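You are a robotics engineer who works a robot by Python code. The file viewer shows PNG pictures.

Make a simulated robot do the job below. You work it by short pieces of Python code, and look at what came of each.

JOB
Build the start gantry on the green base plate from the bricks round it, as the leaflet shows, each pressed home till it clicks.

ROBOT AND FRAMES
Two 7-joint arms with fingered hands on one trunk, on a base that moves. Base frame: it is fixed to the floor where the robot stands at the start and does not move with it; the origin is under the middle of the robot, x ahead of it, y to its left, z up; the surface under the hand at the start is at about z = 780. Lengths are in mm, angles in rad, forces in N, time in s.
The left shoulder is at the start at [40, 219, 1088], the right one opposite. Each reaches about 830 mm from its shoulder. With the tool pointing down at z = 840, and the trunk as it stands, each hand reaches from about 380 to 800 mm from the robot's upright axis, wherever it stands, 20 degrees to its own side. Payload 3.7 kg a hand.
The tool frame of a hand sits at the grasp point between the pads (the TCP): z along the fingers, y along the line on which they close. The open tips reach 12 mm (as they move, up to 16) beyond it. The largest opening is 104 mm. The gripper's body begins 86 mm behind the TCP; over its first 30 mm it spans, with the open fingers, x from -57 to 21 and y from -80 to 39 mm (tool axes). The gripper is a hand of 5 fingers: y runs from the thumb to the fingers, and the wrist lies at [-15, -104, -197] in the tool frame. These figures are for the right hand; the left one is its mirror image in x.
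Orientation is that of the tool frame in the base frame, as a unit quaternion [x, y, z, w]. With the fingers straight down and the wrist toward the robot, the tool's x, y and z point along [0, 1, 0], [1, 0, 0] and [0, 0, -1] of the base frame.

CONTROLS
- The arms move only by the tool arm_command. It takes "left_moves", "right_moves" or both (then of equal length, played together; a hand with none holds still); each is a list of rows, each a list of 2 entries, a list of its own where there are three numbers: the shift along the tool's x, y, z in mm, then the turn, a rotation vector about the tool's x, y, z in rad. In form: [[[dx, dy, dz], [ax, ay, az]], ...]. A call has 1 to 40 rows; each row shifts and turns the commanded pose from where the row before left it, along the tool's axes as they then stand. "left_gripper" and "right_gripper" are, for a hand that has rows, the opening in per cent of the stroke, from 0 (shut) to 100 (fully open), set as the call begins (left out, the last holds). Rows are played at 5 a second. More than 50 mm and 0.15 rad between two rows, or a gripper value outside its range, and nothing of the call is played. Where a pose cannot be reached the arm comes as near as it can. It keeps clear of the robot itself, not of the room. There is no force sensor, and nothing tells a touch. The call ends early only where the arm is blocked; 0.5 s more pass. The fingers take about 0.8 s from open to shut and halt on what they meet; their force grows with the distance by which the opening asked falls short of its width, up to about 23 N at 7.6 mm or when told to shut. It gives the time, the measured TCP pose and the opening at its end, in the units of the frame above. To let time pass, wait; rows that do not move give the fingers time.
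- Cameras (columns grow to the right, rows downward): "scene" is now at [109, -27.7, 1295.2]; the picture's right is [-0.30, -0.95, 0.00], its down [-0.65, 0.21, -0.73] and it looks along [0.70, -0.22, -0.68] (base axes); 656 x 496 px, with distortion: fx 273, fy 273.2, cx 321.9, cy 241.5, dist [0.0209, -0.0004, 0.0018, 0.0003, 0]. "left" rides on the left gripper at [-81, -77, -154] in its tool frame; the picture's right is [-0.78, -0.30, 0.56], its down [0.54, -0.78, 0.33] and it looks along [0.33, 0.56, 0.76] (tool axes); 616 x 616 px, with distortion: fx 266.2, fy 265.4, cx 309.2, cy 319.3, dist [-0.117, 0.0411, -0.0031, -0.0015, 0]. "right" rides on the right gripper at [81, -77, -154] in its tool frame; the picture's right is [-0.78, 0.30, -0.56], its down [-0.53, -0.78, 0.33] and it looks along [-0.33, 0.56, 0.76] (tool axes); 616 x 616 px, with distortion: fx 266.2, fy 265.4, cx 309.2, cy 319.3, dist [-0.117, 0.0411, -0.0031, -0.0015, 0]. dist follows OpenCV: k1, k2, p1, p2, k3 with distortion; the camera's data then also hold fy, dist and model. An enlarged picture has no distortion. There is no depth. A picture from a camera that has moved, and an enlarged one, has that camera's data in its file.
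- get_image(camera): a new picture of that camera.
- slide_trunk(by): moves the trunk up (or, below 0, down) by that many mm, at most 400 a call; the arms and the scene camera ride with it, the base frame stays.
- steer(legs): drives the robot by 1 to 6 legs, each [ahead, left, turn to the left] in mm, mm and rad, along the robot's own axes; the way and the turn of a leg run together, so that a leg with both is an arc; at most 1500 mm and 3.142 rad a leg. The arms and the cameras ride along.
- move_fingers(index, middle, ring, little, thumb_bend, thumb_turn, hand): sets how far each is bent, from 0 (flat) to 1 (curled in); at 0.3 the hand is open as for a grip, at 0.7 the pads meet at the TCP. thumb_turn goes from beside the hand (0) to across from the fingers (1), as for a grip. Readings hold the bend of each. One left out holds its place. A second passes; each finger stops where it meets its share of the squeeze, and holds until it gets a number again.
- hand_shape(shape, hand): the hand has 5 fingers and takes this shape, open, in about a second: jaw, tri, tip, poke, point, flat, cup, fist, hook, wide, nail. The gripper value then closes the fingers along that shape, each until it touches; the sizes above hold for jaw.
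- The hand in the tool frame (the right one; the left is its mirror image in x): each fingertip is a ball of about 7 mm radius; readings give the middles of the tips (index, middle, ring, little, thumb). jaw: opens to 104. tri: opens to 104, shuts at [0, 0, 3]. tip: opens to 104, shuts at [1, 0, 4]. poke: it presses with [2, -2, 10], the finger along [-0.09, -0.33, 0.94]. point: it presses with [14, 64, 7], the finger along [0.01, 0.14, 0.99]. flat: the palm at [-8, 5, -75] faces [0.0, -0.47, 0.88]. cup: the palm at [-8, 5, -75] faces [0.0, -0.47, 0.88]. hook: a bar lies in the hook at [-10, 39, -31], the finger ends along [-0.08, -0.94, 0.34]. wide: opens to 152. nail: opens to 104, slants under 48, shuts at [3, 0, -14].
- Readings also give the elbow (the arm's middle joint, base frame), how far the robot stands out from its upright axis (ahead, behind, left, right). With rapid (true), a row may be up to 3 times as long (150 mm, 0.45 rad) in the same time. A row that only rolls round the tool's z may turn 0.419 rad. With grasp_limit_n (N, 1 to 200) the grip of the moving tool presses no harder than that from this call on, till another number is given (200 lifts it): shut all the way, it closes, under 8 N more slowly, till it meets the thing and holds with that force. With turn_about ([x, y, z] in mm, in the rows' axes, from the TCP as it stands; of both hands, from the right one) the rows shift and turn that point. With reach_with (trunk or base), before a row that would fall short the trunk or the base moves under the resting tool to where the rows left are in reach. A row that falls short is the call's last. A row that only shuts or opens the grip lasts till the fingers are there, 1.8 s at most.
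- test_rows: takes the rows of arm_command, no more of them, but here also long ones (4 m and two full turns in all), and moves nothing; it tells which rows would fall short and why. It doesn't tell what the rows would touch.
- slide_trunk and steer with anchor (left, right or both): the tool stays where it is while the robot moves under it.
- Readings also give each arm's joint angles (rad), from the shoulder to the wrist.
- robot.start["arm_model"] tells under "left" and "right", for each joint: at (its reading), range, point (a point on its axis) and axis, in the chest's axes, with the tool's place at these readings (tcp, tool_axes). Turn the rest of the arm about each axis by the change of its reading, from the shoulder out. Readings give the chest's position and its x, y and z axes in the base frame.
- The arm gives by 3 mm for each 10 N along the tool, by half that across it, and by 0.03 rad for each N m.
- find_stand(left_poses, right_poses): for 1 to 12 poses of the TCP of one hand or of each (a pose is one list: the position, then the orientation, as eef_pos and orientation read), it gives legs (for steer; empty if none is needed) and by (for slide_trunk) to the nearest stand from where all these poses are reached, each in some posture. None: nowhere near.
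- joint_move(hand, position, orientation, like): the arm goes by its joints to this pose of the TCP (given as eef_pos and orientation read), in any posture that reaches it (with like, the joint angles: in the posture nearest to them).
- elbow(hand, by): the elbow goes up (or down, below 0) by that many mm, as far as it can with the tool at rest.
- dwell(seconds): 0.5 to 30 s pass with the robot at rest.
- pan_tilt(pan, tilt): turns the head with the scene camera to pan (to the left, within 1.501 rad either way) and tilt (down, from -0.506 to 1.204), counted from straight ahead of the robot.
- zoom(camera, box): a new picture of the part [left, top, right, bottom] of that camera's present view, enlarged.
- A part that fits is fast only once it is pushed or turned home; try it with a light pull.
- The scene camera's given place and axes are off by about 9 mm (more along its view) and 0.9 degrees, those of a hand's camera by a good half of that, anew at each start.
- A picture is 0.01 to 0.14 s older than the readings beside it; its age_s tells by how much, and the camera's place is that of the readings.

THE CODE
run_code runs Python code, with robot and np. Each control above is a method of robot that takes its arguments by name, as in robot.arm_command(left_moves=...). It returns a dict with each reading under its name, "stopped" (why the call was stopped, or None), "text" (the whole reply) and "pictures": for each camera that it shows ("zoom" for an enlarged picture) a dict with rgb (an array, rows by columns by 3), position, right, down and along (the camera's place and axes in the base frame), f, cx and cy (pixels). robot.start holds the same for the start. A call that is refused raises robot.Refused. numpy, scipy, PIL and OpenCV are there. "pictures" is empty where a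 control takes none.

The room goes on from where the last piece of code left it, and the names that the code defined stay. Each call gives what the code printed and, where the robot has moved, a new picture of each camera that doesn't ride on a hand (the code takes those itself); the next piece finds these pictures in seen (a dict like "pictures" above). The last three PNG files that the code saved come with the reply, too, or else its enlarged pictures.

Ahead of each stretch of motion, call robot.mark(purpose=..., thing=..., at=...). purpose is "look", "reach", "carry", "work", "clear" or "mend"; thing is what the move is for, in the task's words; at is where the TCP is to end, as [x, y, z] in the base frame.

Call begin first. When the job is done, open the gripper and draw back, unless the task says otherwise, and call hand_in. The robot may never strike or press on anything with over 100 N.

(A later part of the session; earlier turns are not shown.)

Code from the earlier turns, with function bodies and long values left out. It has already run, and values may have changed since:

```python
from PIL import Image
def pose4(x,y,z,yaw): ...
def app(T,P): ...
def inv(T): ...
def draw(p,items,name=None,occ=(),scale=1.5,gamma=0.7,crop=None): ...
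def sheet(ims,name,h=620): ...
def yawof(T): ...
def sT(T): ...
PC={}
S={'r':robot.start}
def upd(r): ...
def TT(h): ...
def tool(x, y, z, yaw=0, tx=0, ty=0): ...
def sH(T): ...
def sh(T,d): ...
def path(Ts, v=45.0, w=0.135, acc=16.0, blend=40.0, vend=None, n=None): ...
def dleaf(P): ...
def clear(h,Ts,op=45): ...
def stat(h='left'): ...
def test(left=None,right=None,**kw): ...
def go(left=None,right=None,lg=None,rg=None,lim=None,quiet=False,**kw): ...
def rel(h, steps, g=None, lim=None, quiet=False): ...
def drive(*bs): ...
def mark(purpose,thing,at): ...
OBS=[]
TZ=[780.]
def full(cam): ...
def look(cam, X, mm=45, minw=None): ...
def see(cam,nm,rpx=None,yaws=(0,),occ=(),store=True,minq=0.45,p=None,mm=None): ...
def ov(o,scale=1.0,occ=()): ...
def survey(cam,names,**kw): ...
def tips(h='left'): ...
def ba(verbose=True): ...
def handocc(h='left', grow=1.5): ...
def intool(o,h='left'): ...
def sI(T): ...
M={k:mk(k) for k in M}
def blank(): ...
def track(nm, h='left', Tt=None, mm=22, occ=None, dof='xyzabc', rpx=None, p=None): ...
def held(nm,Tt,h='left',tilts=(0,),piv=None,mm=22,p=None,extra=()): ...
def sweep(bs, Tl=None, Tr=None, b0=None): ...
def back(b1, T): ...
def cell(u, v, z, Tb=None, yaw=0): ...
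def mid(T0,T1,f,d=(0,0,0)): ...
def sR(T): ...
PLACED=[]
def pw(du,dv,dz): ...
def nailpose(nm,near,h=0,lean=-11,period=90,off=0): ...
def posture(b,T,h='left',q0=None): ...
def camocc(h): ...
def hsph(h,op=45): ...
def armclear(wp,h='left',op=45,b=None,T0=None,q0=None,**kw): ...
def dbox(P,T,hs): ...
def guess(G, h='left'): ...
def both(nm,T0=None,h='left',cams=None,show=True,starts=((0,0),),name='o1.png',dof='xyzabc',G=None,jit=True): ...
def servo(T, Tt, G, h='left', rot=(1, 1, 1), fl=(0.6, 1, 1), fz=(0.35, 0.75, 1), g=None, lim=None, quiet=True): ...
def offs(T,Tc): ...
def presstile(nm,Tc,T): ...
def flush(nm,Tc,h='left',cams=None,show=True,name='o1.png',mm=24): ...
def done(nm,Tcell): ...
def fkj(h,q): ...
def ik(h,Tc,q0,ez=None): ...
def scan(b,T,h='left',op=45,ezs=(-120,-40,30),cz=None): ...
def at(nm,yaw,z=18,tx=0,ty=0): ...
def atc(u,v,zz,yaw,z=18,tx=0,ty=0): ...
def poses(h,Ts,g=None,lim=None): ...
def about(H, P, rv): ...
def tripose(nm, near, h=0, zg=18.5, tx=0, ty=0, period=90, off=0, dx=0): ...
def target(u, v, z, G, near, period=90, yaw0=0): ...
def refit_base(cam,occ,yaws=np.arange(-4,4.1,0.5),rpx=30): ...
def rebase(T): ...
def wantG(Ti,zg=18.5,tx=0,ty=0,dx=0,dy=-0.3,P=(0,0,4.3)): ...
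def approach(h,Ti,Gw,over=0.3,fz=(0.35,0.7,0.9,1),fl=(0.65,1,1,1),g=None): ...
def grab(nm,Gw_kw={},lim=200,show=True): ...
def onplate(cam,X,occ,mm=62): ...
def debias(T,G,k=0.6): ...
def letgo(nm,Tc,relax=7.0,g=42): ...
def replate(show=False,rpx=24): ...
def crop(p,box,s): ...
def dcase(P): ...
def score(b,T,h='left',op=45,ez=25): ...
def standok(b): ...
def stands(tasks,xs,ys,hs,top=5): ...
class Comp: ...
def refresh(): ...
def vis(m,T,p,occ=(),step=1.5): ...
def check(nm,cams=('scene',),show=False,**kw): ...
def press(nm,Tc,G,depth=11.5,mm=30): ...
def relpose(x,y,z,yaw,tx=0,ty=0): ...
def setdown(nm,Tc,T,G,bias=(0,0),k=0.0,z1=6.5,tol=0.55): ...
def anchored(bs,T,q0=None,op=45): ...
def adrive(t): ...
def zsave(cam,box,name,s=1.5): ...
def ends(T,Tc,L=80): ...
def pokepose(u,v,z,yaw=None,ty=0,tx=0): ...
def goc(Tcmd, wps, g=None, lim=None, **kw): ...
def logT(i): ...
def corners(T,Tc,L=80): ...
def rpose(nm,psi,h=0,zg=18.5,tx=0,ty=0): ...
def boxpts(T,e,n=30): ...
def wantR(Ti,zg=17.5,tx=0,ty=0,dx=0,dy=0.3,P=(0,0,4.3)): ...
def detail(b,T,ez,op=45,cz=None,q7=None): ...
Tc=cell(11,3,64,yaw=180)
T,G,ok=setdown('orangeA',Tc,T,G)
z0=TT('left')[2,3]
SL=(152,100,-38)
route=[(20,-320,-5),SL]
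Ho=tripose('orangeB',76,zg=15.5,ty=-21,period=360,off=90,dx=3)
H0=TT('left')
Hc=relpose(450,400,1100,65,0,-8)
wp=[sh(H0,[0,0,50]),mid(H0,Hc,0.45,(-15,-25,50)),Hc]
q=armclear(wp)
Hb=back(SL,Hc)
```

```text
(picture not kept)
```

```python
SL=(150,102,-38); route=[(20,-320,-5),SL]
Hc=relpose(440,430,1060,52,0,-8); print(sH(Hc)); wp=[sh(H0,[0,0,50]),mid(H0,Hc,0.45,(-20,-25,55)),Hc]
q=armclear(wp); sweep(route,Tl=Hc); Hb=back(SL,Hc); print(sH(Hb)); armclear([sh(Ho,[-35,-45,110]),sh(Ho,[-6,0,24]),Ho],b=SL,T0=Hb,q0=q)
mark('clear','orange slope',Hc); go(left=wp,lg=45)
d,a=check('orangeA',show=True,mm=40); replate()
```

```text
[419.4 -394.7 1060.0] yaw 51.9 zdir(6.3 -4.9)
{'hand leaf': (75, 7, 23)} ik err 0.0 end elbow [ 119.89 -304.12 1098.7 ] q [ 1.57  1.3  -0.99  1.94  1.11 -1.91  1.35]
{'left leaf': (107, (0, -508)), 'left wall': (67, (150, 102)), 'left handle': (55, (120, 54)), 'right leaf': (207, (32, -190)), 'legs': (33, (150, 102)), 'table': (258, (150, 102))}
[761.5 170.0 1060.0] yaw 14.0 zdir(1.9 -7.7)
{'hand wall': (28, 12, 0), 'arm wall': (46, 4, 13), 'arm handle': (39, 4, 13)} ik err 0.0 end elbow [ 595.77  387.88 1027.34] q [ 1.11  1.14 -1.22  0.89  0.74 -1.24  2.03]
t 529.5 left [417.6 -395.1 1060.1] yaw 52.0 zdir(6.3 -4.8) w 46.5 q [1.555, 1.325, -0.965, 1.972, 1.119, -1.915, 1.358] elb [117.7, -298.3, 1094.8] base [-21.5, -823.8, -0.002] chest z 1089.5
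orangeA u 176.00 v 48.00 z 64.08 yaw 180.00 tilt(0.06 0.22) q 0.86 [0.84] | 
   orangeA: height 0.08 tilt 0.22 -0.06 | height only 0.01 (q 0.86)
plate [475.31 -634.96 780.39] yaw 86.55 tilt(0.00 0.00) 0.86 was [475.03 -635.17 780.39] yaw 86.62 tilt(0.00 0.00)
at 530 s; pictures: scene, o1.png
```

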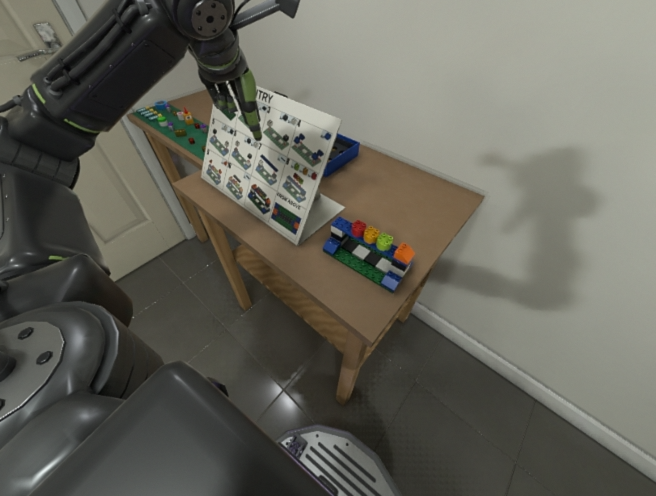

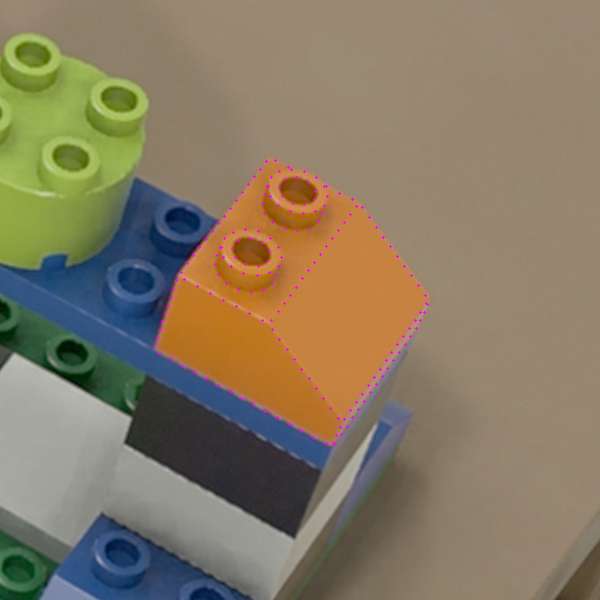

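```python
mark('reach','orange slope',Ho)
sweep(route); drive(*route); upd(robot.hand_shape(shape='tip',hand='left')); stat(); print(tips())
ims=survey('scene',['orangeB','p6'],occ=[handocc(),camocc('left')])+survey('left',['orangeB'],occ=[handocc()]); ba(False); refresh(); print(sT(PC['orangeB'][1]))
Ho=tripose('orangeB',76,zg=15.5,ty=-21,period=360,off=90,dx=3); wp=[sh(Ho,[-40,-45,110]),sh(Ho,[-10,2,27])]; armclear(wp+[Ho]); test(left=wp+[Ho]); sheet(ims,'o2.png',240)
```

```text
{'left leaf': (108, (1, -487)), 'left wall': (65, (150, 102)), 'left handle': (54, (120, 54)), 'right leaf': (206, (29, -208)), 'legs': (33, (150, 102)), 'table': (258, (150, 102))}
base [152.1, 99.1, -0.657] t 535.2 out [478.0, 386.0, 592.0, 589.0]
t 536.1 left [759.8 174.5 1061.2] yaw 14.2 zdir(2.2 -7.6) w 96.8 q [1.557, 1.321, -0.965, 1.972, 1.119, -1.916, 1.358] elb [576.3, 427.5, 1101.5] base [152.1, 99.2, -0.657] chest z 1089.9
[[  0.   57.1   3.1]
 [  8.9  -3.5 -43.5]
 [ 24.8  -6.6 -56. ]
 [ 37.3  -8.  -62.2]
 [  0.4 -58.8   1.6]]
orangeB scene [989.47 381.37 775.32] yaw -14.24 tilt(-0.38 -0.23) 0.89
p6 scene [801.66 -22.72 779.44] yaw 90.96 tilt(-0.26 0.08) 0.89
orangeB left [981.51 377.26 781.01] yaw -13.76 tilt(-0.71 -0.44) 0.72
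[982.23 378.61 780.38] yaw -14.06 tilt(0.00 -0.00)
{'hand wall': (28, 12, 0), 'arm wall': (44, 3, 13), 'arm handle': (36, 4, 13)} ik err 0.0 end elbow [ 595.88  387.46 1028.61] q [ 1.1   1.14 -1.21  0.89  0.73 -1.23  2.03]
left 13 rows leaflet 246 (row 0, part 0) wall 28
every row is in reach
left fingertips at the last pose, as now bent (base frame): [[993.0, 432.0, 793.0], [954.0, 380.0, 833.0], [935.0, 382.0, 839.0], [922.0, 384.0, 840.0], [965.0, 320.0, 794.0]]
at 536 s; pictures: scene, o2.png
```

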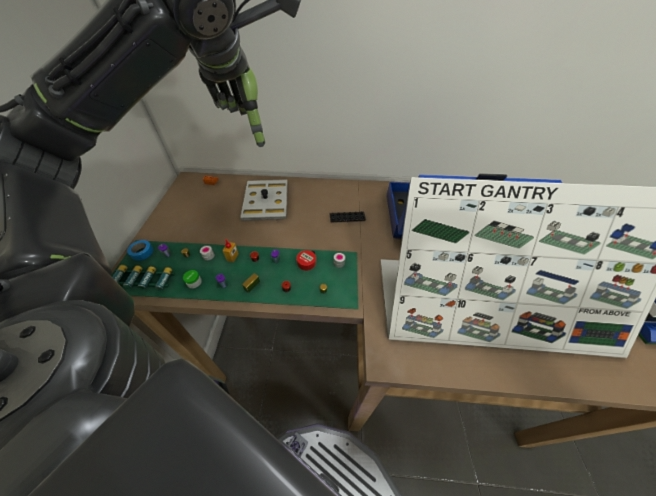

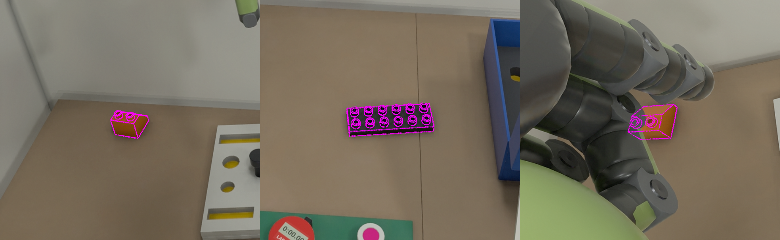

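```python
go(left=wp,lg=45,vend=9,blend=50)
o=track('orangeB'); Ti=intool(o); print(sI(Ti),o['q'],sT(o['T']),tips()[[0,1,4]].ravel()); 
sheet([ov(o,1.0),draw(full('left'),[],scale=1.0)],'o1.png',520); print('tips in part',app(inv(Ti),tips()[[0,4]]))
```

```text
t 539.9 left [968.4 380.0 822.3] yaw 76.0 zdir(19.9 -5.1) w 46.1 q [1.094, 1.225, -1.166, 1.044, 0.726, -1.321, 2.042] elb [591.6, 410.2, 1039.4] base [152.1, 99.2, -0.657] chest z 1090.3
in tool [2.23 1.55 44.41] yaw -179.95 tilt(-20.18 -0.08) 0.7723254122510741 [983.24 377.72 781.81] yaw -14.04 tilt(-0.58 0.06) [ -0.4  31.4   3.5   8.6  -4.2 -46.6  -0.7 -31.6   3.3]
tips in part [[-11.97  29.9   39.17]
 [-11.71 -33.1   39.56]]
at 540 s; pictures: scene, o1.png
```

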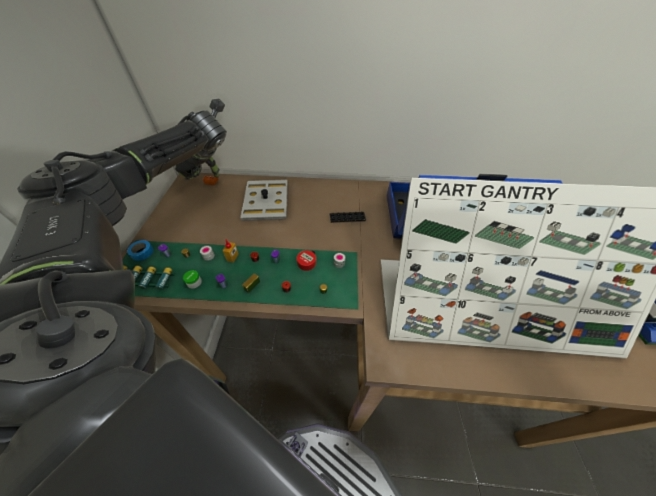

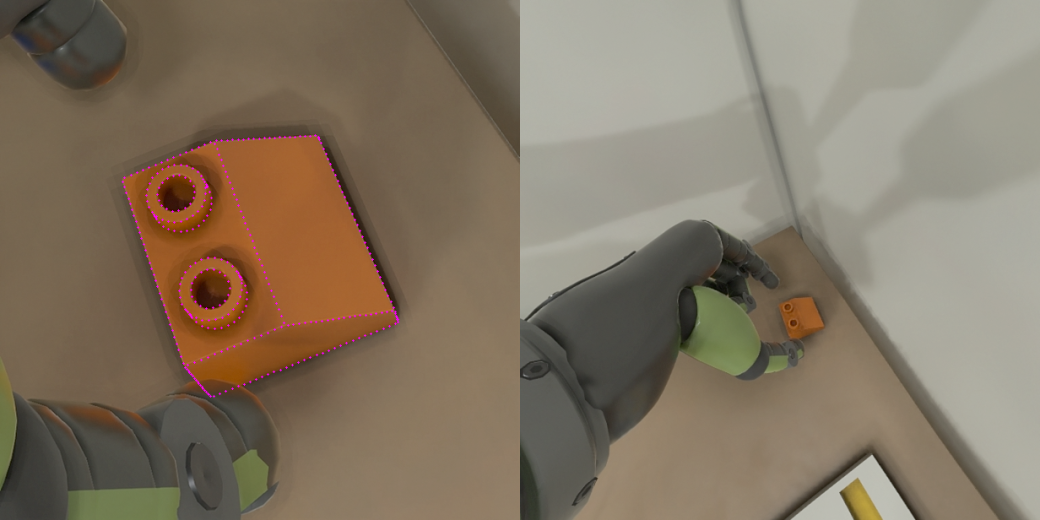

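```python
Gw=wantG(Ti,zg=15.3,ty=-21,dx=2.7,dy=-0.3); approach('left',Ti,Gw,fz=(0.3,0.65,0.88,1),fl=(0.55,0.95,1,1))
rel('left',[[0,0,0]],g=0,lim=10)
o=held('orangeB',Gw); G=intool(o); print('held ',sI(G),'%.2f'%o['q'],'tips in part',app(inv(G),tips()[[0,4]])); assert o['q']>0.55
SPOT=(365,-655)
mark('carry','orange slope',[*SPOT,797])
rel('left',[[-1,0,8],[-3,-1,14],[-3,-1,10]],lim=10)
o=held('orangeB',G,tilts=(0,-5,5)); G=intool(o); print('lift ',sI(G),'%.2f'%o['q'],'tips in part',app(inv(G),tips()[[0,4]])); sheet([ov(o,1.0)],'o1.png',450)
```

```text
t 542.6 left [978.2 378.9 796.3] yaw 76.1 zdir(20.2 -5.2) w 28.0 q [1.059, 1.166, -1.168, 0.941, 0.714, -1.244, 2.047] elb [594.6, 391.0, 1026.8] base [152.1, 99.2, -0.657] chest z 1088.9
held  in tool [0.89 0.37 14.47] yaw -179.53 tilt(-20.48 -0.25) 0.82 tips in part [[ -3.3   20.24  10.03]
 [ -4.03 -21.66  11.31]]
t 543.7 left [971.1 377.9 827.1] yaw 76.1 zdir(20.4 -5.1) w 27.7 q [1.091, 1.218, -1.143, 1.04, 0.714, -1.328, 2.037] elb [591.3, 406.2, 1036.7] base [152.1, 99.2, -0.657] chest z 1088.9
lift  in tool [1.38 0.67 15.20] yaw -179.85 tilt(-20.55 -0.21) 0.82 tips in part [[ -3.    19.96  10.9 ]
 [ -3.96 -21.93  12.15]]
at 544 s; pictures: scene, o1.png
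```

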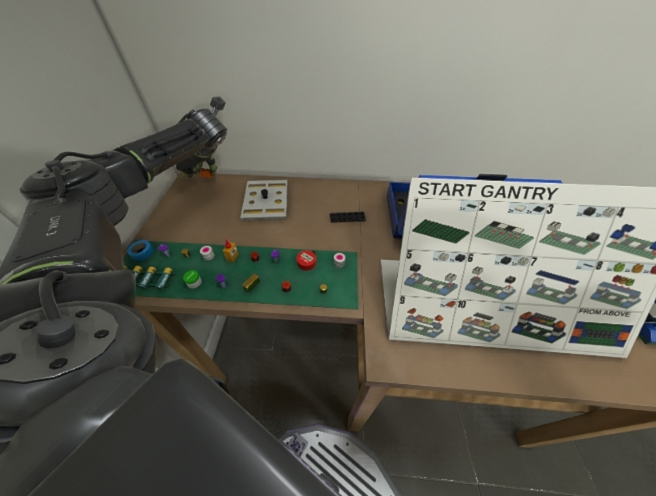

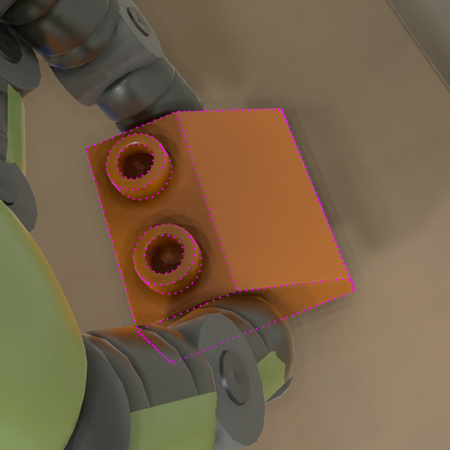

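```python
H0=TT('left'); Gq=wantG(np.eye(4),zg=15.5,dx=-2.5,ty=3); Hq=cell(1,3,64,yaw=0)@inv(Gq); print(sH(Hq))
Hc=relpose(430,260,1105,30,0,-20); wp=[sh(H0,[-35,-25,60]),mid(H0,Hc,0.5,(0,-10,80)),Hc]; q1=armclear(wp,op=30)
for S4 in [(-60,-820,0),(-60,-860,0),(-90,-830,0)]:
  sweep([(10,-350,-8),S4],Tl=Hc)
  for p2 in (45,60):
    A=pose4(*SPOT,TZ[0],np.radians(p2-90))@inv(G); B=tool(*SPOT,796,p2-180)
    print(S4,p2); q=armclear([sh(A,[0,0,100]),A],b=S4,T0=back(S4,Hc),q0=q1)
    q=armclear([sh(A,[0,0,60]),tool(*SPOT,860,p2-90),sh(B,[0,0,45]),B],b=S4,T0=A,q0=q)
    q=armclear([sh(B,[0,0,90]),tool(410,-610,925,-65),sh(Hq,[0,0,40]),Hq],b=S4,T0=B,q0=q)
```

```text
[479.9 -558.0 866.3] yaw -3.4 zdir(0.2 3.0)
{'hand wall': (42, 0, 0), 'arm wall': (38, 5, 13), 'arm handle': (28, 5, 13)} ik err 0.0 end elbow [ 612.2   364.4  1107.52] q [ 1.6   1.08 -0.83  2.13  1.32 -1.88  1.52]
{'left leaf': (70, (51, -116)), 'left wall': (131, (152, 99)), 'left handle': (126, (152, 99)), 'right leaf': (231, (58, -97)), 'legs': (30, (152, 99)), 'table': (255, (152, 99))}
(-60, -820, 0) 45
{} ik err 0.0 end elbow [ 172.38 -378.29  971.18] q [ 1.01  0.84 -1.43  2.32  0.39 -1.74  2.27]
{'hand leaf': (62, 27, 2), 'arm leaf': (69, 27, 6)} ik err 0.0 end elbow [ 222.44 -407.98 1022.52] q [ 1.29  0.72 -1.45  1.47  2.02 -1.52 -1.65]
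{'hand leaf': (11, 21, 18), 'arm leaf': (74, 0, 6)} ik err 0.0 end elbow [ 165.19 -343.63 1080.03] q [ 1.52  1.01 -1.59  1.84  1.   -1.12  0.9 ]
(-60, -820, 0) 60
{} ik err 0.0 end elbow [ 221.77 -410.76 1012.84] q [ 1.27  0.7  -1.71  2.25  0.58 -1.88  2.7 ]
{'hand leaf': (59, 27, 2), 'arm leaf': (67, 27, 6)} ik err 0.0 end elbow [ 212.64 -387.33 1061.9 ] q [ 1.47  0.8  -1.73  1.56  2.16 -1.24 -1.51]
{'hand leaf': (11, 19, 18), 'arm leaf': (72, 0, 6)} ik err 0.0 end elbow [ 169.31 -349.9  1131.04] q [ 1.83  0.97 -1.99  1.84  1.07 -0.96  1.01]
{'left leaf': (70, (51, -116)), 'left wall': (131, (152, 99)), 'left handle': (126, (152, 99)), 'right leaf': (231, (58, -97)), 'legs': (30, (152, 99)), 'table': (255, (152, 99))}
(-60, -860, 0) 45
{} ik err 0.0 end elbow [ 137.13 -387.52  981.21] q [ 0.95  0.99 -1.36  2.34  0.39 -1.63  2.2 ]
{'hand leaf': (62, 27, 2), 'arm leaf': (69, 27, 6)} ik err 0.0 end elbow [ 205.53 -430.21 1017.03] q [ 1.24  0.79 -1.38  1.45  1.99 -1.6  -1.72]
{'hand leaf': (11, 21, 18), 'arm leaf': (74, 0, 6)} ik err 0.0 end elbow [ 142.55 -369.35 1068.46] q [ 1.43  1.09 -1.47  1.81  1.03 -1.1   0.76]
(-60, -860, 0) 60
{} ik err 0.0 end elbow [ 177.84 -414.09  989.66] q [ 1.1   0.86 -1.52  2.29  0.47 -1.85  2.52]
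{'hand leaf': (59, 27, 2), 'arm leaf': (67, 27, 6)} ik err 0.0 end elbow [ 190.26 -409.12 1038.5 ] q [ 1.33  0.88 -1.52  1.54  2.07 -1.37 -1.55]
{'hand leaf': (11, 19, 18), 'arm leaf': (72, 0, 6)} ik err 0.0 end elbow [ 143.94 -369.37 1089.97] q [ 1.58  1.09 -1.67  1.81  1.07 -1.03  0.81]
{'left leaf': (70, (51, -116)), 'left wall': (131, (152, 99)), 'left handle': (126, (152, 99)), 'right leaf': (231, (58, -97)), 'legs': (30, (152, 99)), 'table': (255, (152, 99))}
(-90, -830, 0) 45
{} ik err 0.0 end elbow [ 141.3  -386.1   973.59] q [ 1.01  0.85 -1.38  2.22  0.41 -1.66  2.2 ]
{'hand leaf': (62, 27, 2), 'arm leaf': (69, 27, 6)} ik err 0.0 end elbow [ 203.3  -433.92 1018.9 ] q [ 1.29  0.65 -1.41  1.3   2.   -1.6  -1.73]
{'hand leaf': (11, 21, 18), 'arm leaf': (74, 0, 6)} ik err 0.0 end elbow [ 147.62 -363.26 1076.55] q [ 1.5   0.96 -1.56  1.7   1.04 -1.08  0.8 ]
(-90, -830, 0) 60
{} ik err 0.0 end elbow [ 177.07 -414.18  988.27] q [ 1.15  0.73 -1.53  2.17  0.51 -1.86  2.51]
{'hand leaf': (59, 27, 2), 'arm leaf': (67, 27, 6)} ik err 0.0 end elbow [ 189.36 -409.92 1036.57] q [ 1.35  0.75 -1.53  1.4   2.08 -1.38 -1.55]
{'hand leaf': (11, 19, 18), 'arm leaf': (72, 0, 6)} ik err 0.0 end elbow [ 149.25 -364.49 1100.81] q [ 1.64  0.95 -1.75  1.7   1.08 -1.    0.85]
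at 544 s; pictures: none, as the robot has not moved
```

```python
S4=(-70,-840,0); route=[(10,-350,-8),S4]
Hc=relpose(450,240,1105,28,0,-20); wp=[sh(H0,[-35,-55,60]),mid(H0,Hc,0.5,(15,-35,70)),Hc]; armclear(wp,op=30); sweep(route,Tl=Hc)
go(left=wp,lim=10,blend=50)
o=held('orangeB',G,tilts=(0,-5,5)); G=intool(o); print(sI(G),o['q']); assert o['q']>0.55
drive(*route); replate()
o=held('orangeB',G,tilts=(0,-5,5)); G=intool(o); print(sI(G),o['q']); assert o['q']>0.55
Ts=pose4(*SPOT,TZ[0],np.radians(45-90)); A=Ts@inv(G); print(sH(A)); wp=[sh(A,[0,0,110]),sh(A,[0,0,8])]; armclear(wp); test(left=wp+[A]); blank()
```

```text
{'hand leaf': (108, 14, 10), 'hand wall': (41, 0, 0), 'arm wall': (62, 5, 13), 'arm handle': (52, 4, 13)} ik err 0.0 end elbow [ 620.24  340.86 1109.56] q [ 1.61  1.   -0.87  2.08  1.28 -1.86  1.5 ]
{'left leaf': (57, (51, -116)), 'left wall': (154, (152, 99)), 'left handle': (143, (152, 99)), 'right leaf': (231, (58, -97)), 'legs': (30, (152, 99)), 'table': (255, (152, 99))}
t 547.7 left [653.8 15.5 1105.4] yaw -9.9 zdir(-3.4 -19.1) w 27.7 q [1.682, 1.03, -0.944, 2.089, 1.325, -1.826, 1.52] elb [616.9, 349.5, 1118.1] base [152.1, 99.2, -0.657] chest z 1087.7
in tool [0.97 0.50 14.98] yaw -179.96 tilt(-20.65 -0.16) 0.7933809991698281
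base [-70.2, -845.3, 0.008] t 553.8 out [487.0, 387.0, 558.0, 588.0]
plate [475.39 -635.14 780.39] yaw 86.55 tilt(0.00 0.00) 0.87 was [475.03 -635.17 780.39] yaw 86.62 tilt(0.00 0.00)
in tool [0.88 0.48 14.89] yaw -179.91 tilt(-20.61 -0.16) 0.8164118839318448
[361.5 -652.1 794.6] yaw 45.1 zdir(14.5 -14.7)
{} ik err 0.0 end elbow [ 149.01 -383.4   992.78] q [ 1.08  0.92 -1.46  2.31  0.45 -1.65  2.25]
left 9 rows leaflet 125 (row 8, part 15) wall 502
every row is in reach
left fingertips at the last pose, as now bent (base frame): [[379.0, -638.0, 789.0], [341.0, -632.0, 845.0], [327.0, -622.0, 845.0], [317.0, -614.0, 845.0], [349.0, -667.0, 790.0]]
at 554 s; pictures: scene, n.png
```

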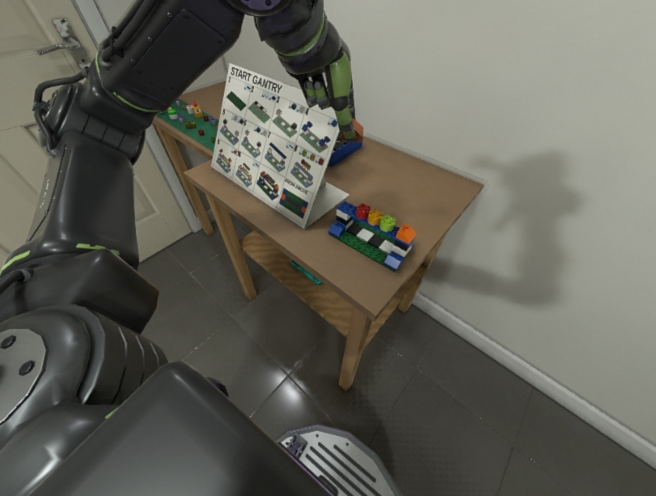

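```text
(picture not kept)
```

```python
zsave('scene',[270,245,350,305],'z1.png',0.8)
go(left=wp,lim=10,vend=8,blend=50)
o=held('orangeB',G,tilts=(0,-3,3)); G=intool(o); print(sI(G),o['q']); Tw=TT('left')@G; print('by arm',sT(Tw))
ob=see('left','base',occ=[handocc()]+PLACED,store=False,rpx=16,p=look('left',app(PC['base'][1],[-30,30,10]),70)); 
if ob: print('plate by hand cam',sT(ob['T']),ob['q'],'slope',sT(o['T']),'rel',sT(PC['base'][1]@inv(ob['T'])@o['T']))
Image.fromarray(draw(full('left'),[(M['slope'],o['T'])],scale=1.0)).save('o1.png')
```

```text
t 556.9 left [362.7 -652.4 800.1] yaw 44.9 zdir(14.4 -14.7) w 27.7 q [1.065, 0.935, -1.447, 2.32, 0.435, -1.648, 2.243] elb [149.0, -382.1, 991.8] base [-70.2, -845.4, 0.008] chest z 1087.2
in tool [0.87 0.53 14.99] yaw 179.82 tilt(-20.94 0.10) 0.7874564459930313
by arm [366.26 -655.31 785.79] yaw -44.97 tilt(0.50 -0.03)
plate by hand cam [475.58 -633.36 779.93] yaw 86.63 tilt(0.07 -0.05) 0.8900729079712517 slope [366.52 -654.60 785.61] yaw -44.87 tilt(0.51 -0.08) rel [365.96 -656.38 785.96] yaw -44.88 tilt(0.43 -0.03)
at 557 s; pictures: scene, z1.png, o1.png
```

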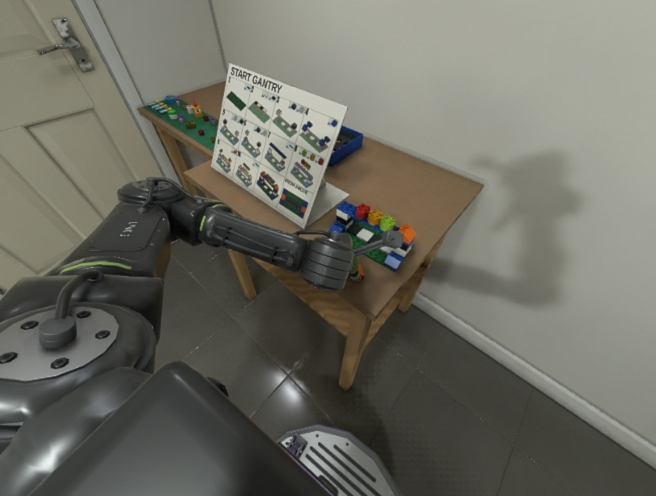

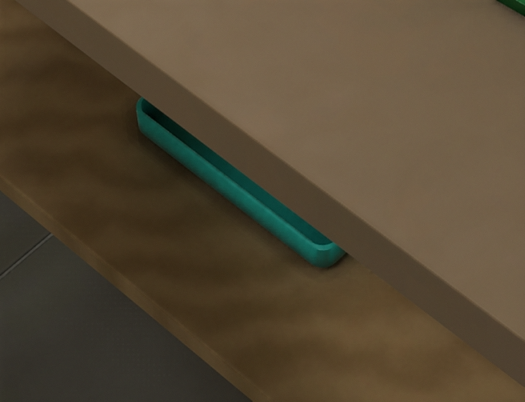

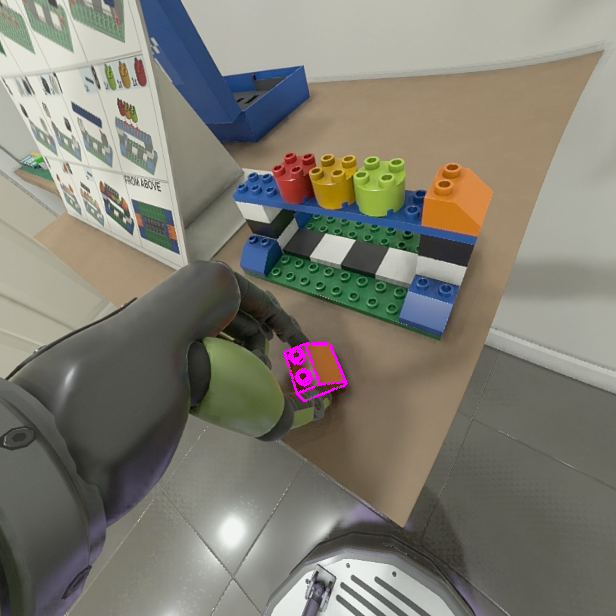

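```python
rel('left',[[0,0,-3],[0,0,-2],[0,0,-0.9]],lim=10)
rel('left',[[0,0,0]],g=46)
o=track('orangeB',Tt=G); print(sT(o['T']),o['q'],sI(intool(o)))
PC['orangeB']=('slope',pose4(o['T'][0,3],o['T'][1,3],TZ[0],yawof(o['T']))); OBS[:]=[x for x in OBS if x['nm']!='orangeB']
B=tripose('orangeB',-135,zg=15.3,ty=3,period=360,off=-90,dx=-3.2); print(sH(B))
mark('reach','orange slope',B)
H0=TT('left'); Hm=tool(360,-650,862,-35,0,-6); wp=[sh(H0,[0,0,38]),Hm]; armclear(wp+[sh(B,[0,0,45]),B]); test(left=wp+[sh(B,[0,0,45]),B],w=0.145); blank()
```

```text
t 557.9 left [364.7 -651.6 795.5] yaw 44.9 zdir(14.4 -14.6) w 27.7 q [1.052, 0.934, -1.452, 2.311, 0.419, -1.639, 2.246] elb [149.8, -380.8, 990.5] base [-70.2, -845.4, 0.008] chest z 1087.2
t 559.4 left [364.6 -651.7 795.6] yaw 44.9 zdir(14.4 -14.7) w 47.9 q [1.052, 0.934, -1.452, 2.311, 0.419, -1.639, 2.246] elb [149.8, -380.8, 990.5] base [-70.2, -845.4, 0.008] chest z 1087.2
[367.19 -654.71 781.57] yaw -45.04 tilt(-0.22 0.18) 0.7430793471223129 in tool [0.95 0.40 15.27] yaw 179.98 tilt(-20.37 -0.18)
[364.8 -652.3 795.7] yaw -135.0 zdir(2.1 -2.1)
{'hand leaf': (58, 27, 2), 'arm leaf': (66, 27, 6)} ik err 0.0 end elbow [ 199.3  -419.21 1022.52] q [ 1.29  0.76 -1.43  1.43  2.02 -1.54 -1.76]
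left 26 rows leaflet 58 (row 25, part 2) wall 419
every row is in reach
left fingertips at the last pose, as now bent (base frame): [[342.0, -674.0, 791.0], [371.0, -654.0, 842.0], [384.0, -663.0, 853.0], [392.0, -670.0, 859.0], [386.0, -630.0, 792.0]]
at 559 s; pictures: scene, n.png
```

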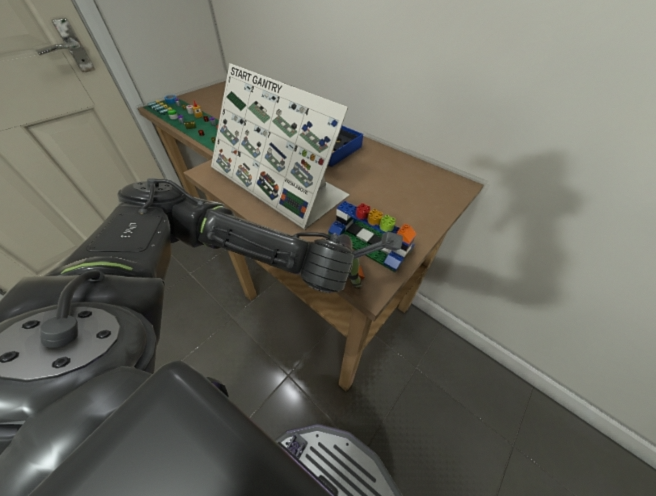

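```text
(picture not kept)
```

```python
wp=[sh(H0,[0,0,48]),Hm]; go(left=wp,lg=60,blend=14,w=0.145)
upd(robot.hand_shape(shape='tri',hand='left'))
Hh=sh(B,[0,0,23]); wp=[sh(B,[0,0,50]),Hh]; armclear(wp)
go(left=wp,lg=45,blend=14,w=0.145,vend=10)
o=track('orangeB'); Ti=intool(o); print(sI(Ti),o['q'],sT(o['T']),tips()[[0,1,4]].ravel()); sheet([ov(o,1.0),draw(full('left'),[],scale=1.0)],'o1.png',520)
```

```text
t 563.1 left [357.6 -651.4 858.9] yaw -34.8 zdir(-3.3 -5.0) w 62.1 q [1.368, 1.199, -1.452, 2.145, 1.319, -0.911, 0.419] elb [99.5, -337.2, 1062.7] base [-70.2, -845.4, 0.008] chest z 1087.6
{'hand leaf': (65, 15, 2), 'arm leaf': (73, 15, 6)} ik err 0.0 end elbow [ 199.45 -417.04 1030.84] q [ 1.32  0.77 -1.41  1.46  2.04 -1.57 -1.72]
t 567.8 left [365.4 -651.6 820.4] yaw -135.1 zdir(2.3 -2.1) w 46.8 q [1.309, 0.792, -1.384, 1.489, 2.033, -1.581, -1.703] elb [198.6, -410.8, 1031.5] base [-70.2, -845.4, 0.008] chest z 1085.9
in tool [2.70 0.84 40.34] yaw 0.12 tilt(2.15 0.00) 0.759493670886076 [367.46 -654.68 780.62] yaw -45.19 tilt(-0.70 0.46) [ -8.3  30.    4.4   8.6  30.1   3.7   0.5 -31.3   3.3]
at 568 s; pictures: scene, o1.png
```

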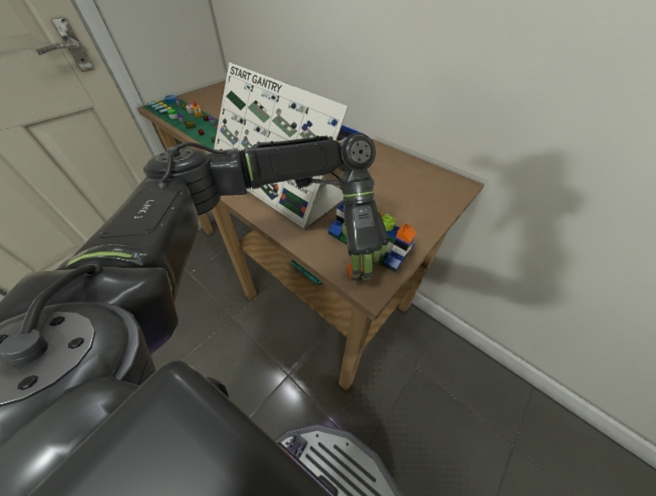

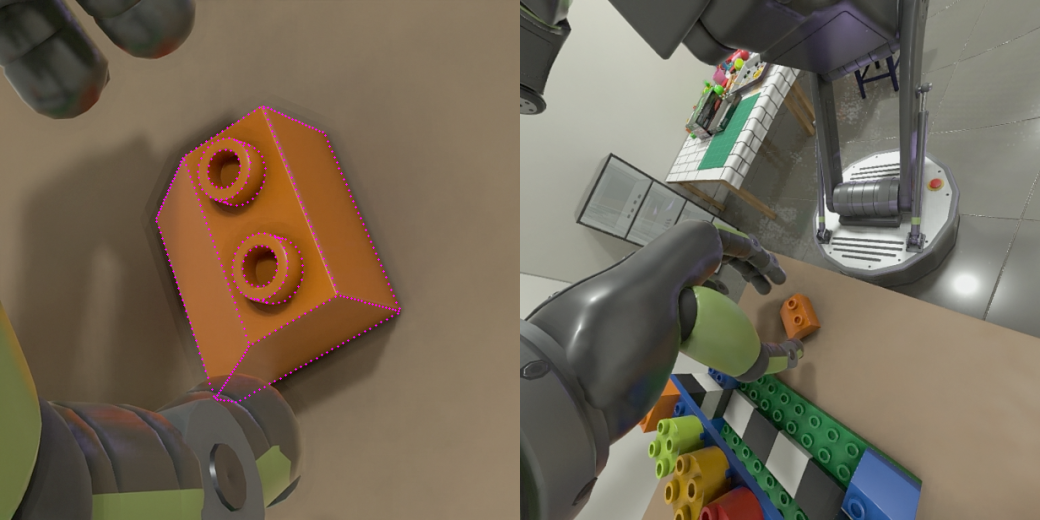

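```python
G=grab('orangeB',dict(zg=15.3,ty=3,dx=-3.2),lim=12); t=tips(); print('tips in part',app(inv(G),t[[0,1,4]]))
H0=TT('left'); Tc=cell(1,3,64,yaw=0); Hp=sh(Tc,pw(0,1,12))@inv(G); print(sH(Hp))
wp=[sh(H0,[0,0,60]),tool(385,-625,925,-80,0,3),tool(455,-572,925,-15,0,3),sh(Hp,[-2,-3,28]),Hp]; kw=dict(w=0.14,v=36,vend=8,blend=25); armclear(wp,op=30,**kw)
for T_ in path([H0]+wp,**kw): print(np.round((inv(PC['base'][1])@T_@G)[:3,3]),round(float((dleaf(app(T_,hsph('left',30)[:,:3]))-hsph('left',30)[:,3]).min())),end=' ')
```

```text
hover in tool [2.69 0.83 40.32] yaw 0.16 tilt(2.15 0.01) 0.77
t 570.4 left [364.8 -652.2 795.2] yaw -135.7 zdir(2.6 -2.7) w 30.4 q [1.271, 0.784, -1.408, 1.466, 2.014, -1.536, -1.756] elb [201.4, -417.0, 1020.7] base [-70.2, -845.4, 0.008] chest z 1086.1
held  in tool [1.84 -1.20 14.66] yaw 0.12 tilt(3.68 1.02) 0.79 [ -9.1  20.2   3.9   8.8  20.8   3.4   0.3 -21.8   1.4]
tips in part [[-11.56 -21.24  10.42]
 [  6.27 -21.78  12.08]
 [ -2.43  20.82  12.77]]
[481.5 -558.2 877.3] yaw -3.3 zdir(1.2 3.6)
{'hand leaf': (14, 21, 18), 'arm leaf': (70, 0, 6)} ik err 0.0 end elbow [ 146.61 -364.13 1075.46] q [ 1.5   1.02 -1.53  1.79  1.03 -1.11  0.8 ]
[-25. 106.  16.] 63 [-24. 106.  46.] 73 [-22. 105.  66.] 78 [-17. 102.  76.] 82 [-13.  99.  86.] 90 [-9. 97. 96.] 100 [ -4.  94. 105.] 112 [ -0.  92. 115.] 125 [  4.  89. 125.] 132 [ 10.  85. 130.] 131 [ 17.  77. 130.] 125 [ 24.  69. 130.] 113 [ 31.  62. 130.] 101 [ 38.  54. 130.] 90 [ 45.  46. 130.] 79 [ 52.  39. 130.] 66 [ 59.  31. 130.] 53 [ 66.  22. 127.] 40 [ 73.   9. 117.] 26 [ 77.   1. 105.] 17 [79. -0. 90.] 16 [80. -1. 82.] 14
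at 570 s; pictures: scene, o1.png
```

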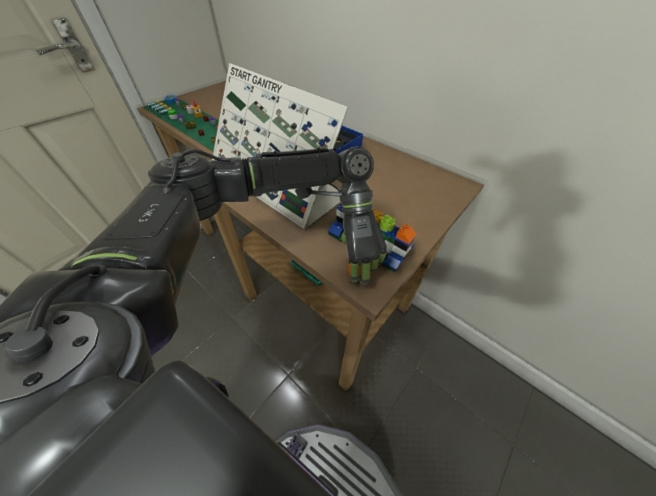

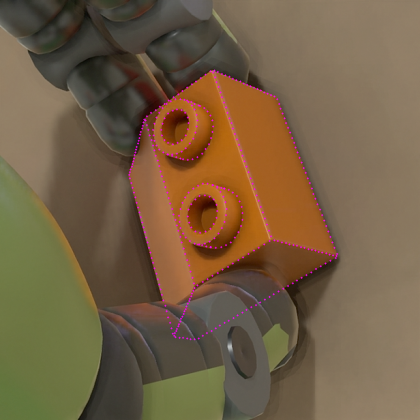

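```python
mark('carry','orange slope',Tc@inv(G))
go(left=wp,lim=12,**kw)
o=held('orangeB',G,tilts=(0,-4,4)); G=intool(o); print(sI(G),o['q'])
T,R,G,ps=both('orangeB',G=G); print(offs(T,Tc),S['q'])
```

```text
t 575.2 left [480.9 -558.9 878.3] yaw -3.0 zdir(1.6 3.6) w 27.6 q [1.456, 1.045, -1.473, 1.819, 0.998, -1.127, 0.806] elb [145.0, -361.2, 1071.8] base [-70.2, -845.4, 0.008] chest z 1089.6
in tool [1.94 -1.02 14.78] yaw -0.84 tilt(2.80 0.83) 0.7286327346561203
orangeB u 16.48 v 48.14 z 75.96 yaw 1.14 tilt(-0.46 0.59) q 0.76 [0.8, 0.88] | in tool [2.02 -0.79 15.28] yaw -0.69 tilt(3.15 0.81)
(array([-0.48, -0.14, 11.96]), array([-0.6 , -0.45,  1.14])) 0.7641874469034654
at 575 s; pictures: scene, o1.png
```

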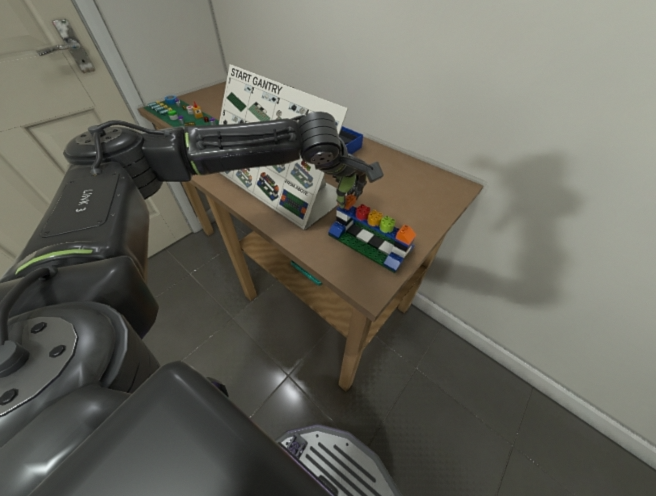

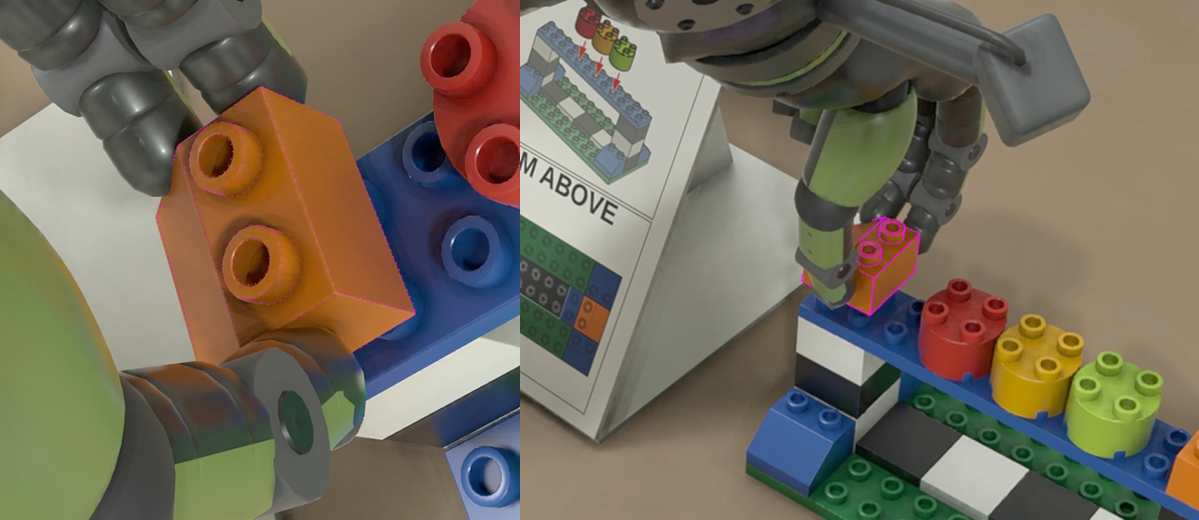

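```python
T,G,ok=setdown('orangeB',Tc,T,G); print(ok)
if ok and np.abs(offs(T,Tc)[1]).max()<2.0: d,a=press('orangeB',Tc,G,depth=12.5)
```

```text
orangeB u 16.32 v 47.93 z 70.29 yaw 0.29 tilt(-0.04 -0.26) q 0.78 [0.8, 0.88] | in tool [2.01 -0.84 15.14] yaw -0.66 tilt(2.96 0.80)
   off [-0.32  0.07  6.29] [ 0.26 -0.04  0.29]
orangeB u 15.91 v 47.89 z 67.50 yaw 0.42 tilt(-0.31 -0.19) q 0.79 [0.8, 0.87] | in tool [2.06 -0.88 15.03] yaw -0.76 tilt(2.73 0.79)
   off [0.09 0.11 3.5 ] [ 0.19 -0.31  0.42] plate [474.84 -635.09 780.90] yaw 86.53 tilt(0.00 0.00)
True
t 578.8 left [481.4 -557.0 866.2] yaw -4.3 zdir(1.5 3.1) w 25.9 q [1.422, 1.044, -1.475, 1.794, 0.998, -1.082, 0.78] elb [143.3, -360.8, 1066.2] base [-70.2, -845.4, 0.01] chest z 1090.0
orangeB u 16.00 v 48.00 z 64.30 yaw 0.01 tilt(-1.57 0.18) q 0.74 [0.8, 0.88] | in tool [2.24 -1.49 13.89] yaw -0.65 tilt(1.50 1.05)
   orangeB: height 0.30 tilt -0.18 -1.57 | height only -0.16 (q 0.54)
   went down 3.1 [ -8.7  19.    4.    7.8  19.    3.3  -0.2 -21.4   2.3]
at 579 s; pictures: scene, o1.png
```

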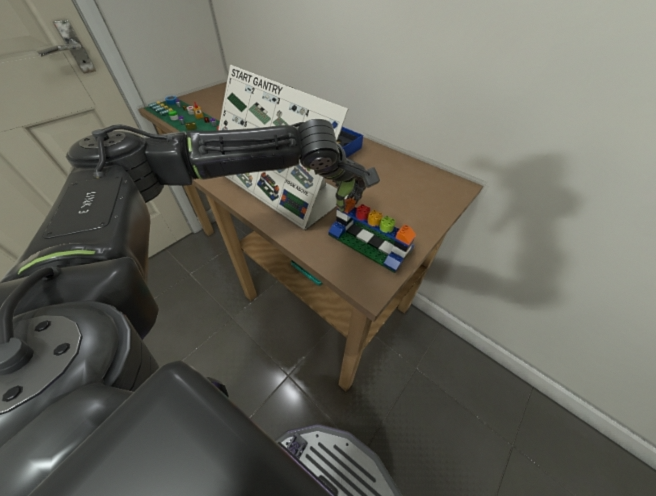

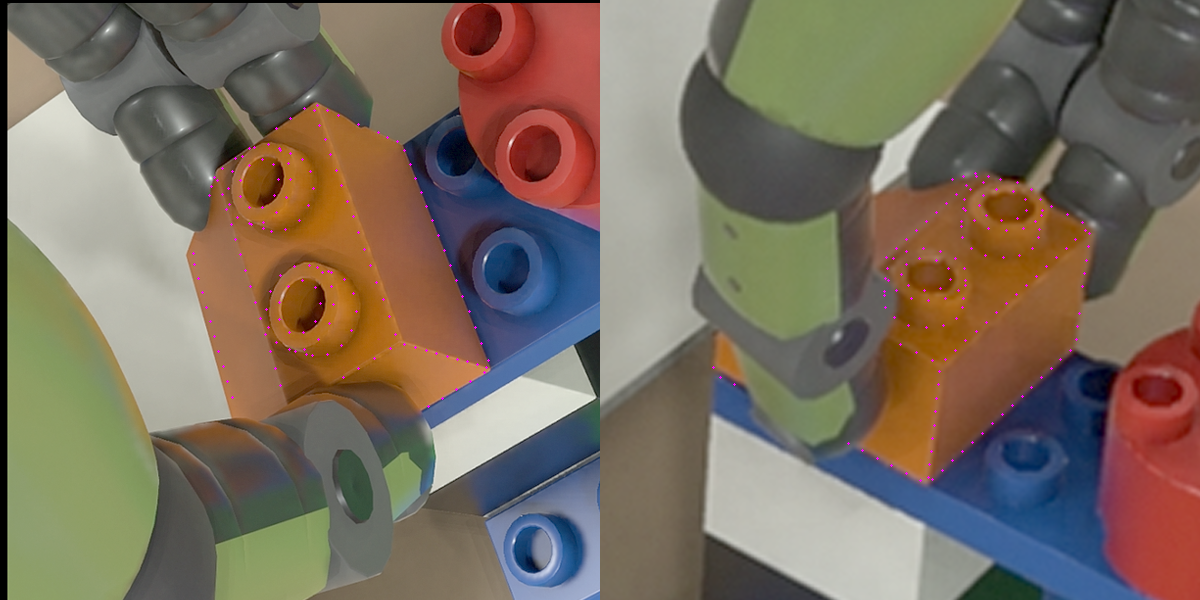

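```python
H=TT('left'); Ts=[sh(about(H,[-10,0,14],[0,-1.5,0]),[0,0,-0.7]),sh(about(H,[-10,0,14],[0,-3,0]),[0,0,-1.5])]; Ts.append(Ts[-1]); print(clear('left',Ts,30))
poses('left',Ts,lim=200); stat()
d,a=flush('orangeB',Tc,mm=30); print(tips()[[0,1,4]].ravel())
```

```text
leaflet 5 (row 1, part 18) wall 395
t 579.6 left [481.7 -556.7 864.7] yaw -3.8 zdir(1.4 0.2) w 26.2 q [1.408, 1.061, -1.461, 1.782, 1.038, -1.04, 0.77] elb [143.5, -359.6, 1062.0] base [-70.2, -845.4, 0.008] chest z 1090.0
orangeB u 16.00 v 48.00 z 63.76 yaw -0.00 tilt(0.12 0.14) q 0.71 [0.8, 0.88] | in tool [2.64 -1.56 13.55] yaw -0.33 tilt(0.29 1.21)
   orangeB: height -0.24 tilt -0.14 0.12 | height only -0.23 (q 0.68)
[ -8.7  19.    4.    7.8  19.    3.3  -0.2 -21.4   2.3]
at 580 s; pictures: scene, o1.png
```

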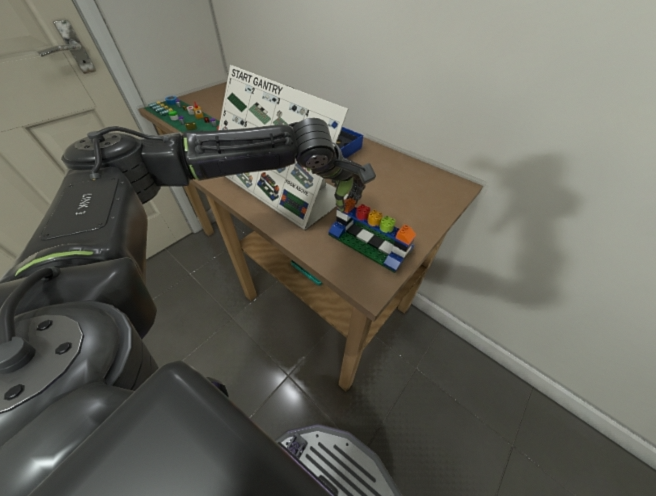

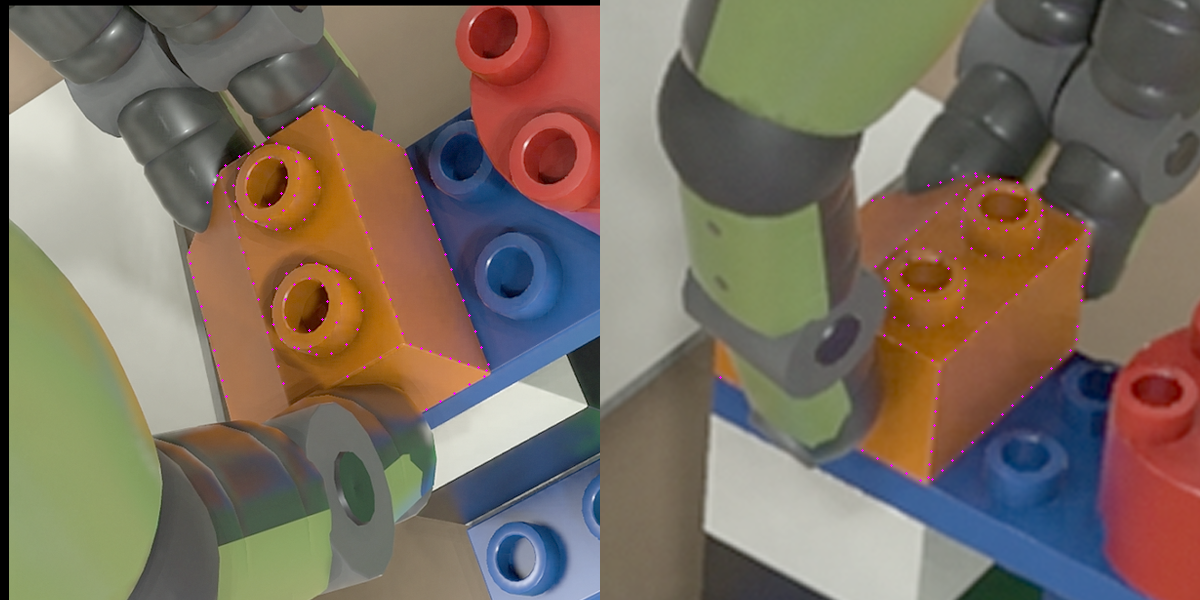

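```python
letgo('orangeB',Tc,relax=9,g=42); stat()
Hn=nailpose('p6',0,lean=-13,period=180,off=90); print(sH(Hn))
for b in [(110,-70,-14),(110,0,-20),(110,30,-25),(80,0,-15)]:
    print(b,round(standok(b)),end=''); scan(b,Hn,ezs=(-100,-50,0))
blank()
```

```text
t 581.6 left [482.9 -557.6 863.3] yaw -4.0 zdir(0.8 0.1) w 44.0 q [1.442, 1.065, -1.497, 1.787, 1.056, -1.038, 0.773] elb [140.9, -357.9, 1067.4] base [-70.2, -845.4, 0.008] chest z 1088.2
[800.8 -24.3 775.8] yaw 1.0 zdir(0.2 -12.9)
(110, -70, -14) 46   rel 659 211 yaw 15 reach 520 hand 30(0) | ez -100 e0 j2:1.02 arm 104 | ez  -50 e0 j3:0.89 arm 104 | ez    0 e0 j3:0.49 arm 104
(110, 0, -20) 53   rel 657 213 yaw 21 reach 515 hand 30(0) | ez -100 e0 j6:0.99 arm 104 | ez  -50 e0 j3:0.89 arm 104 | ez   -0 e0 j3:0.50 arm 104
(110, 30, -25) 58   rel 649 243 yaw 26 reach 507 hand 30(0) | ez -100 e0 j6:0.95 arm 104 | ez  -50 e0 j3:0.90 arm 104 | ez    0 e0 j3:0.51 arm 104
(80, 0, -15) 83   rel 702 163 yaw 16 reach 561 hand 30(0) | ez -100 e0 j2:0.78 arm 104 | ez  -50 e0 j2:0.80 arm 104 | ez   -0 e0 j3:0.37 arm 104
at 582 s; pictures: scene, n.png
```

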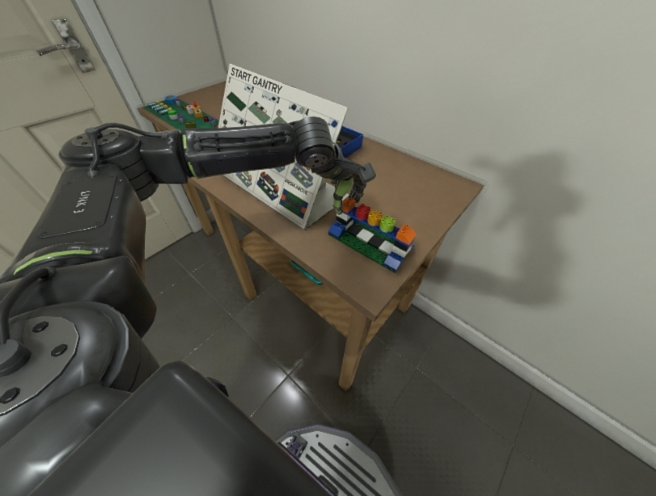

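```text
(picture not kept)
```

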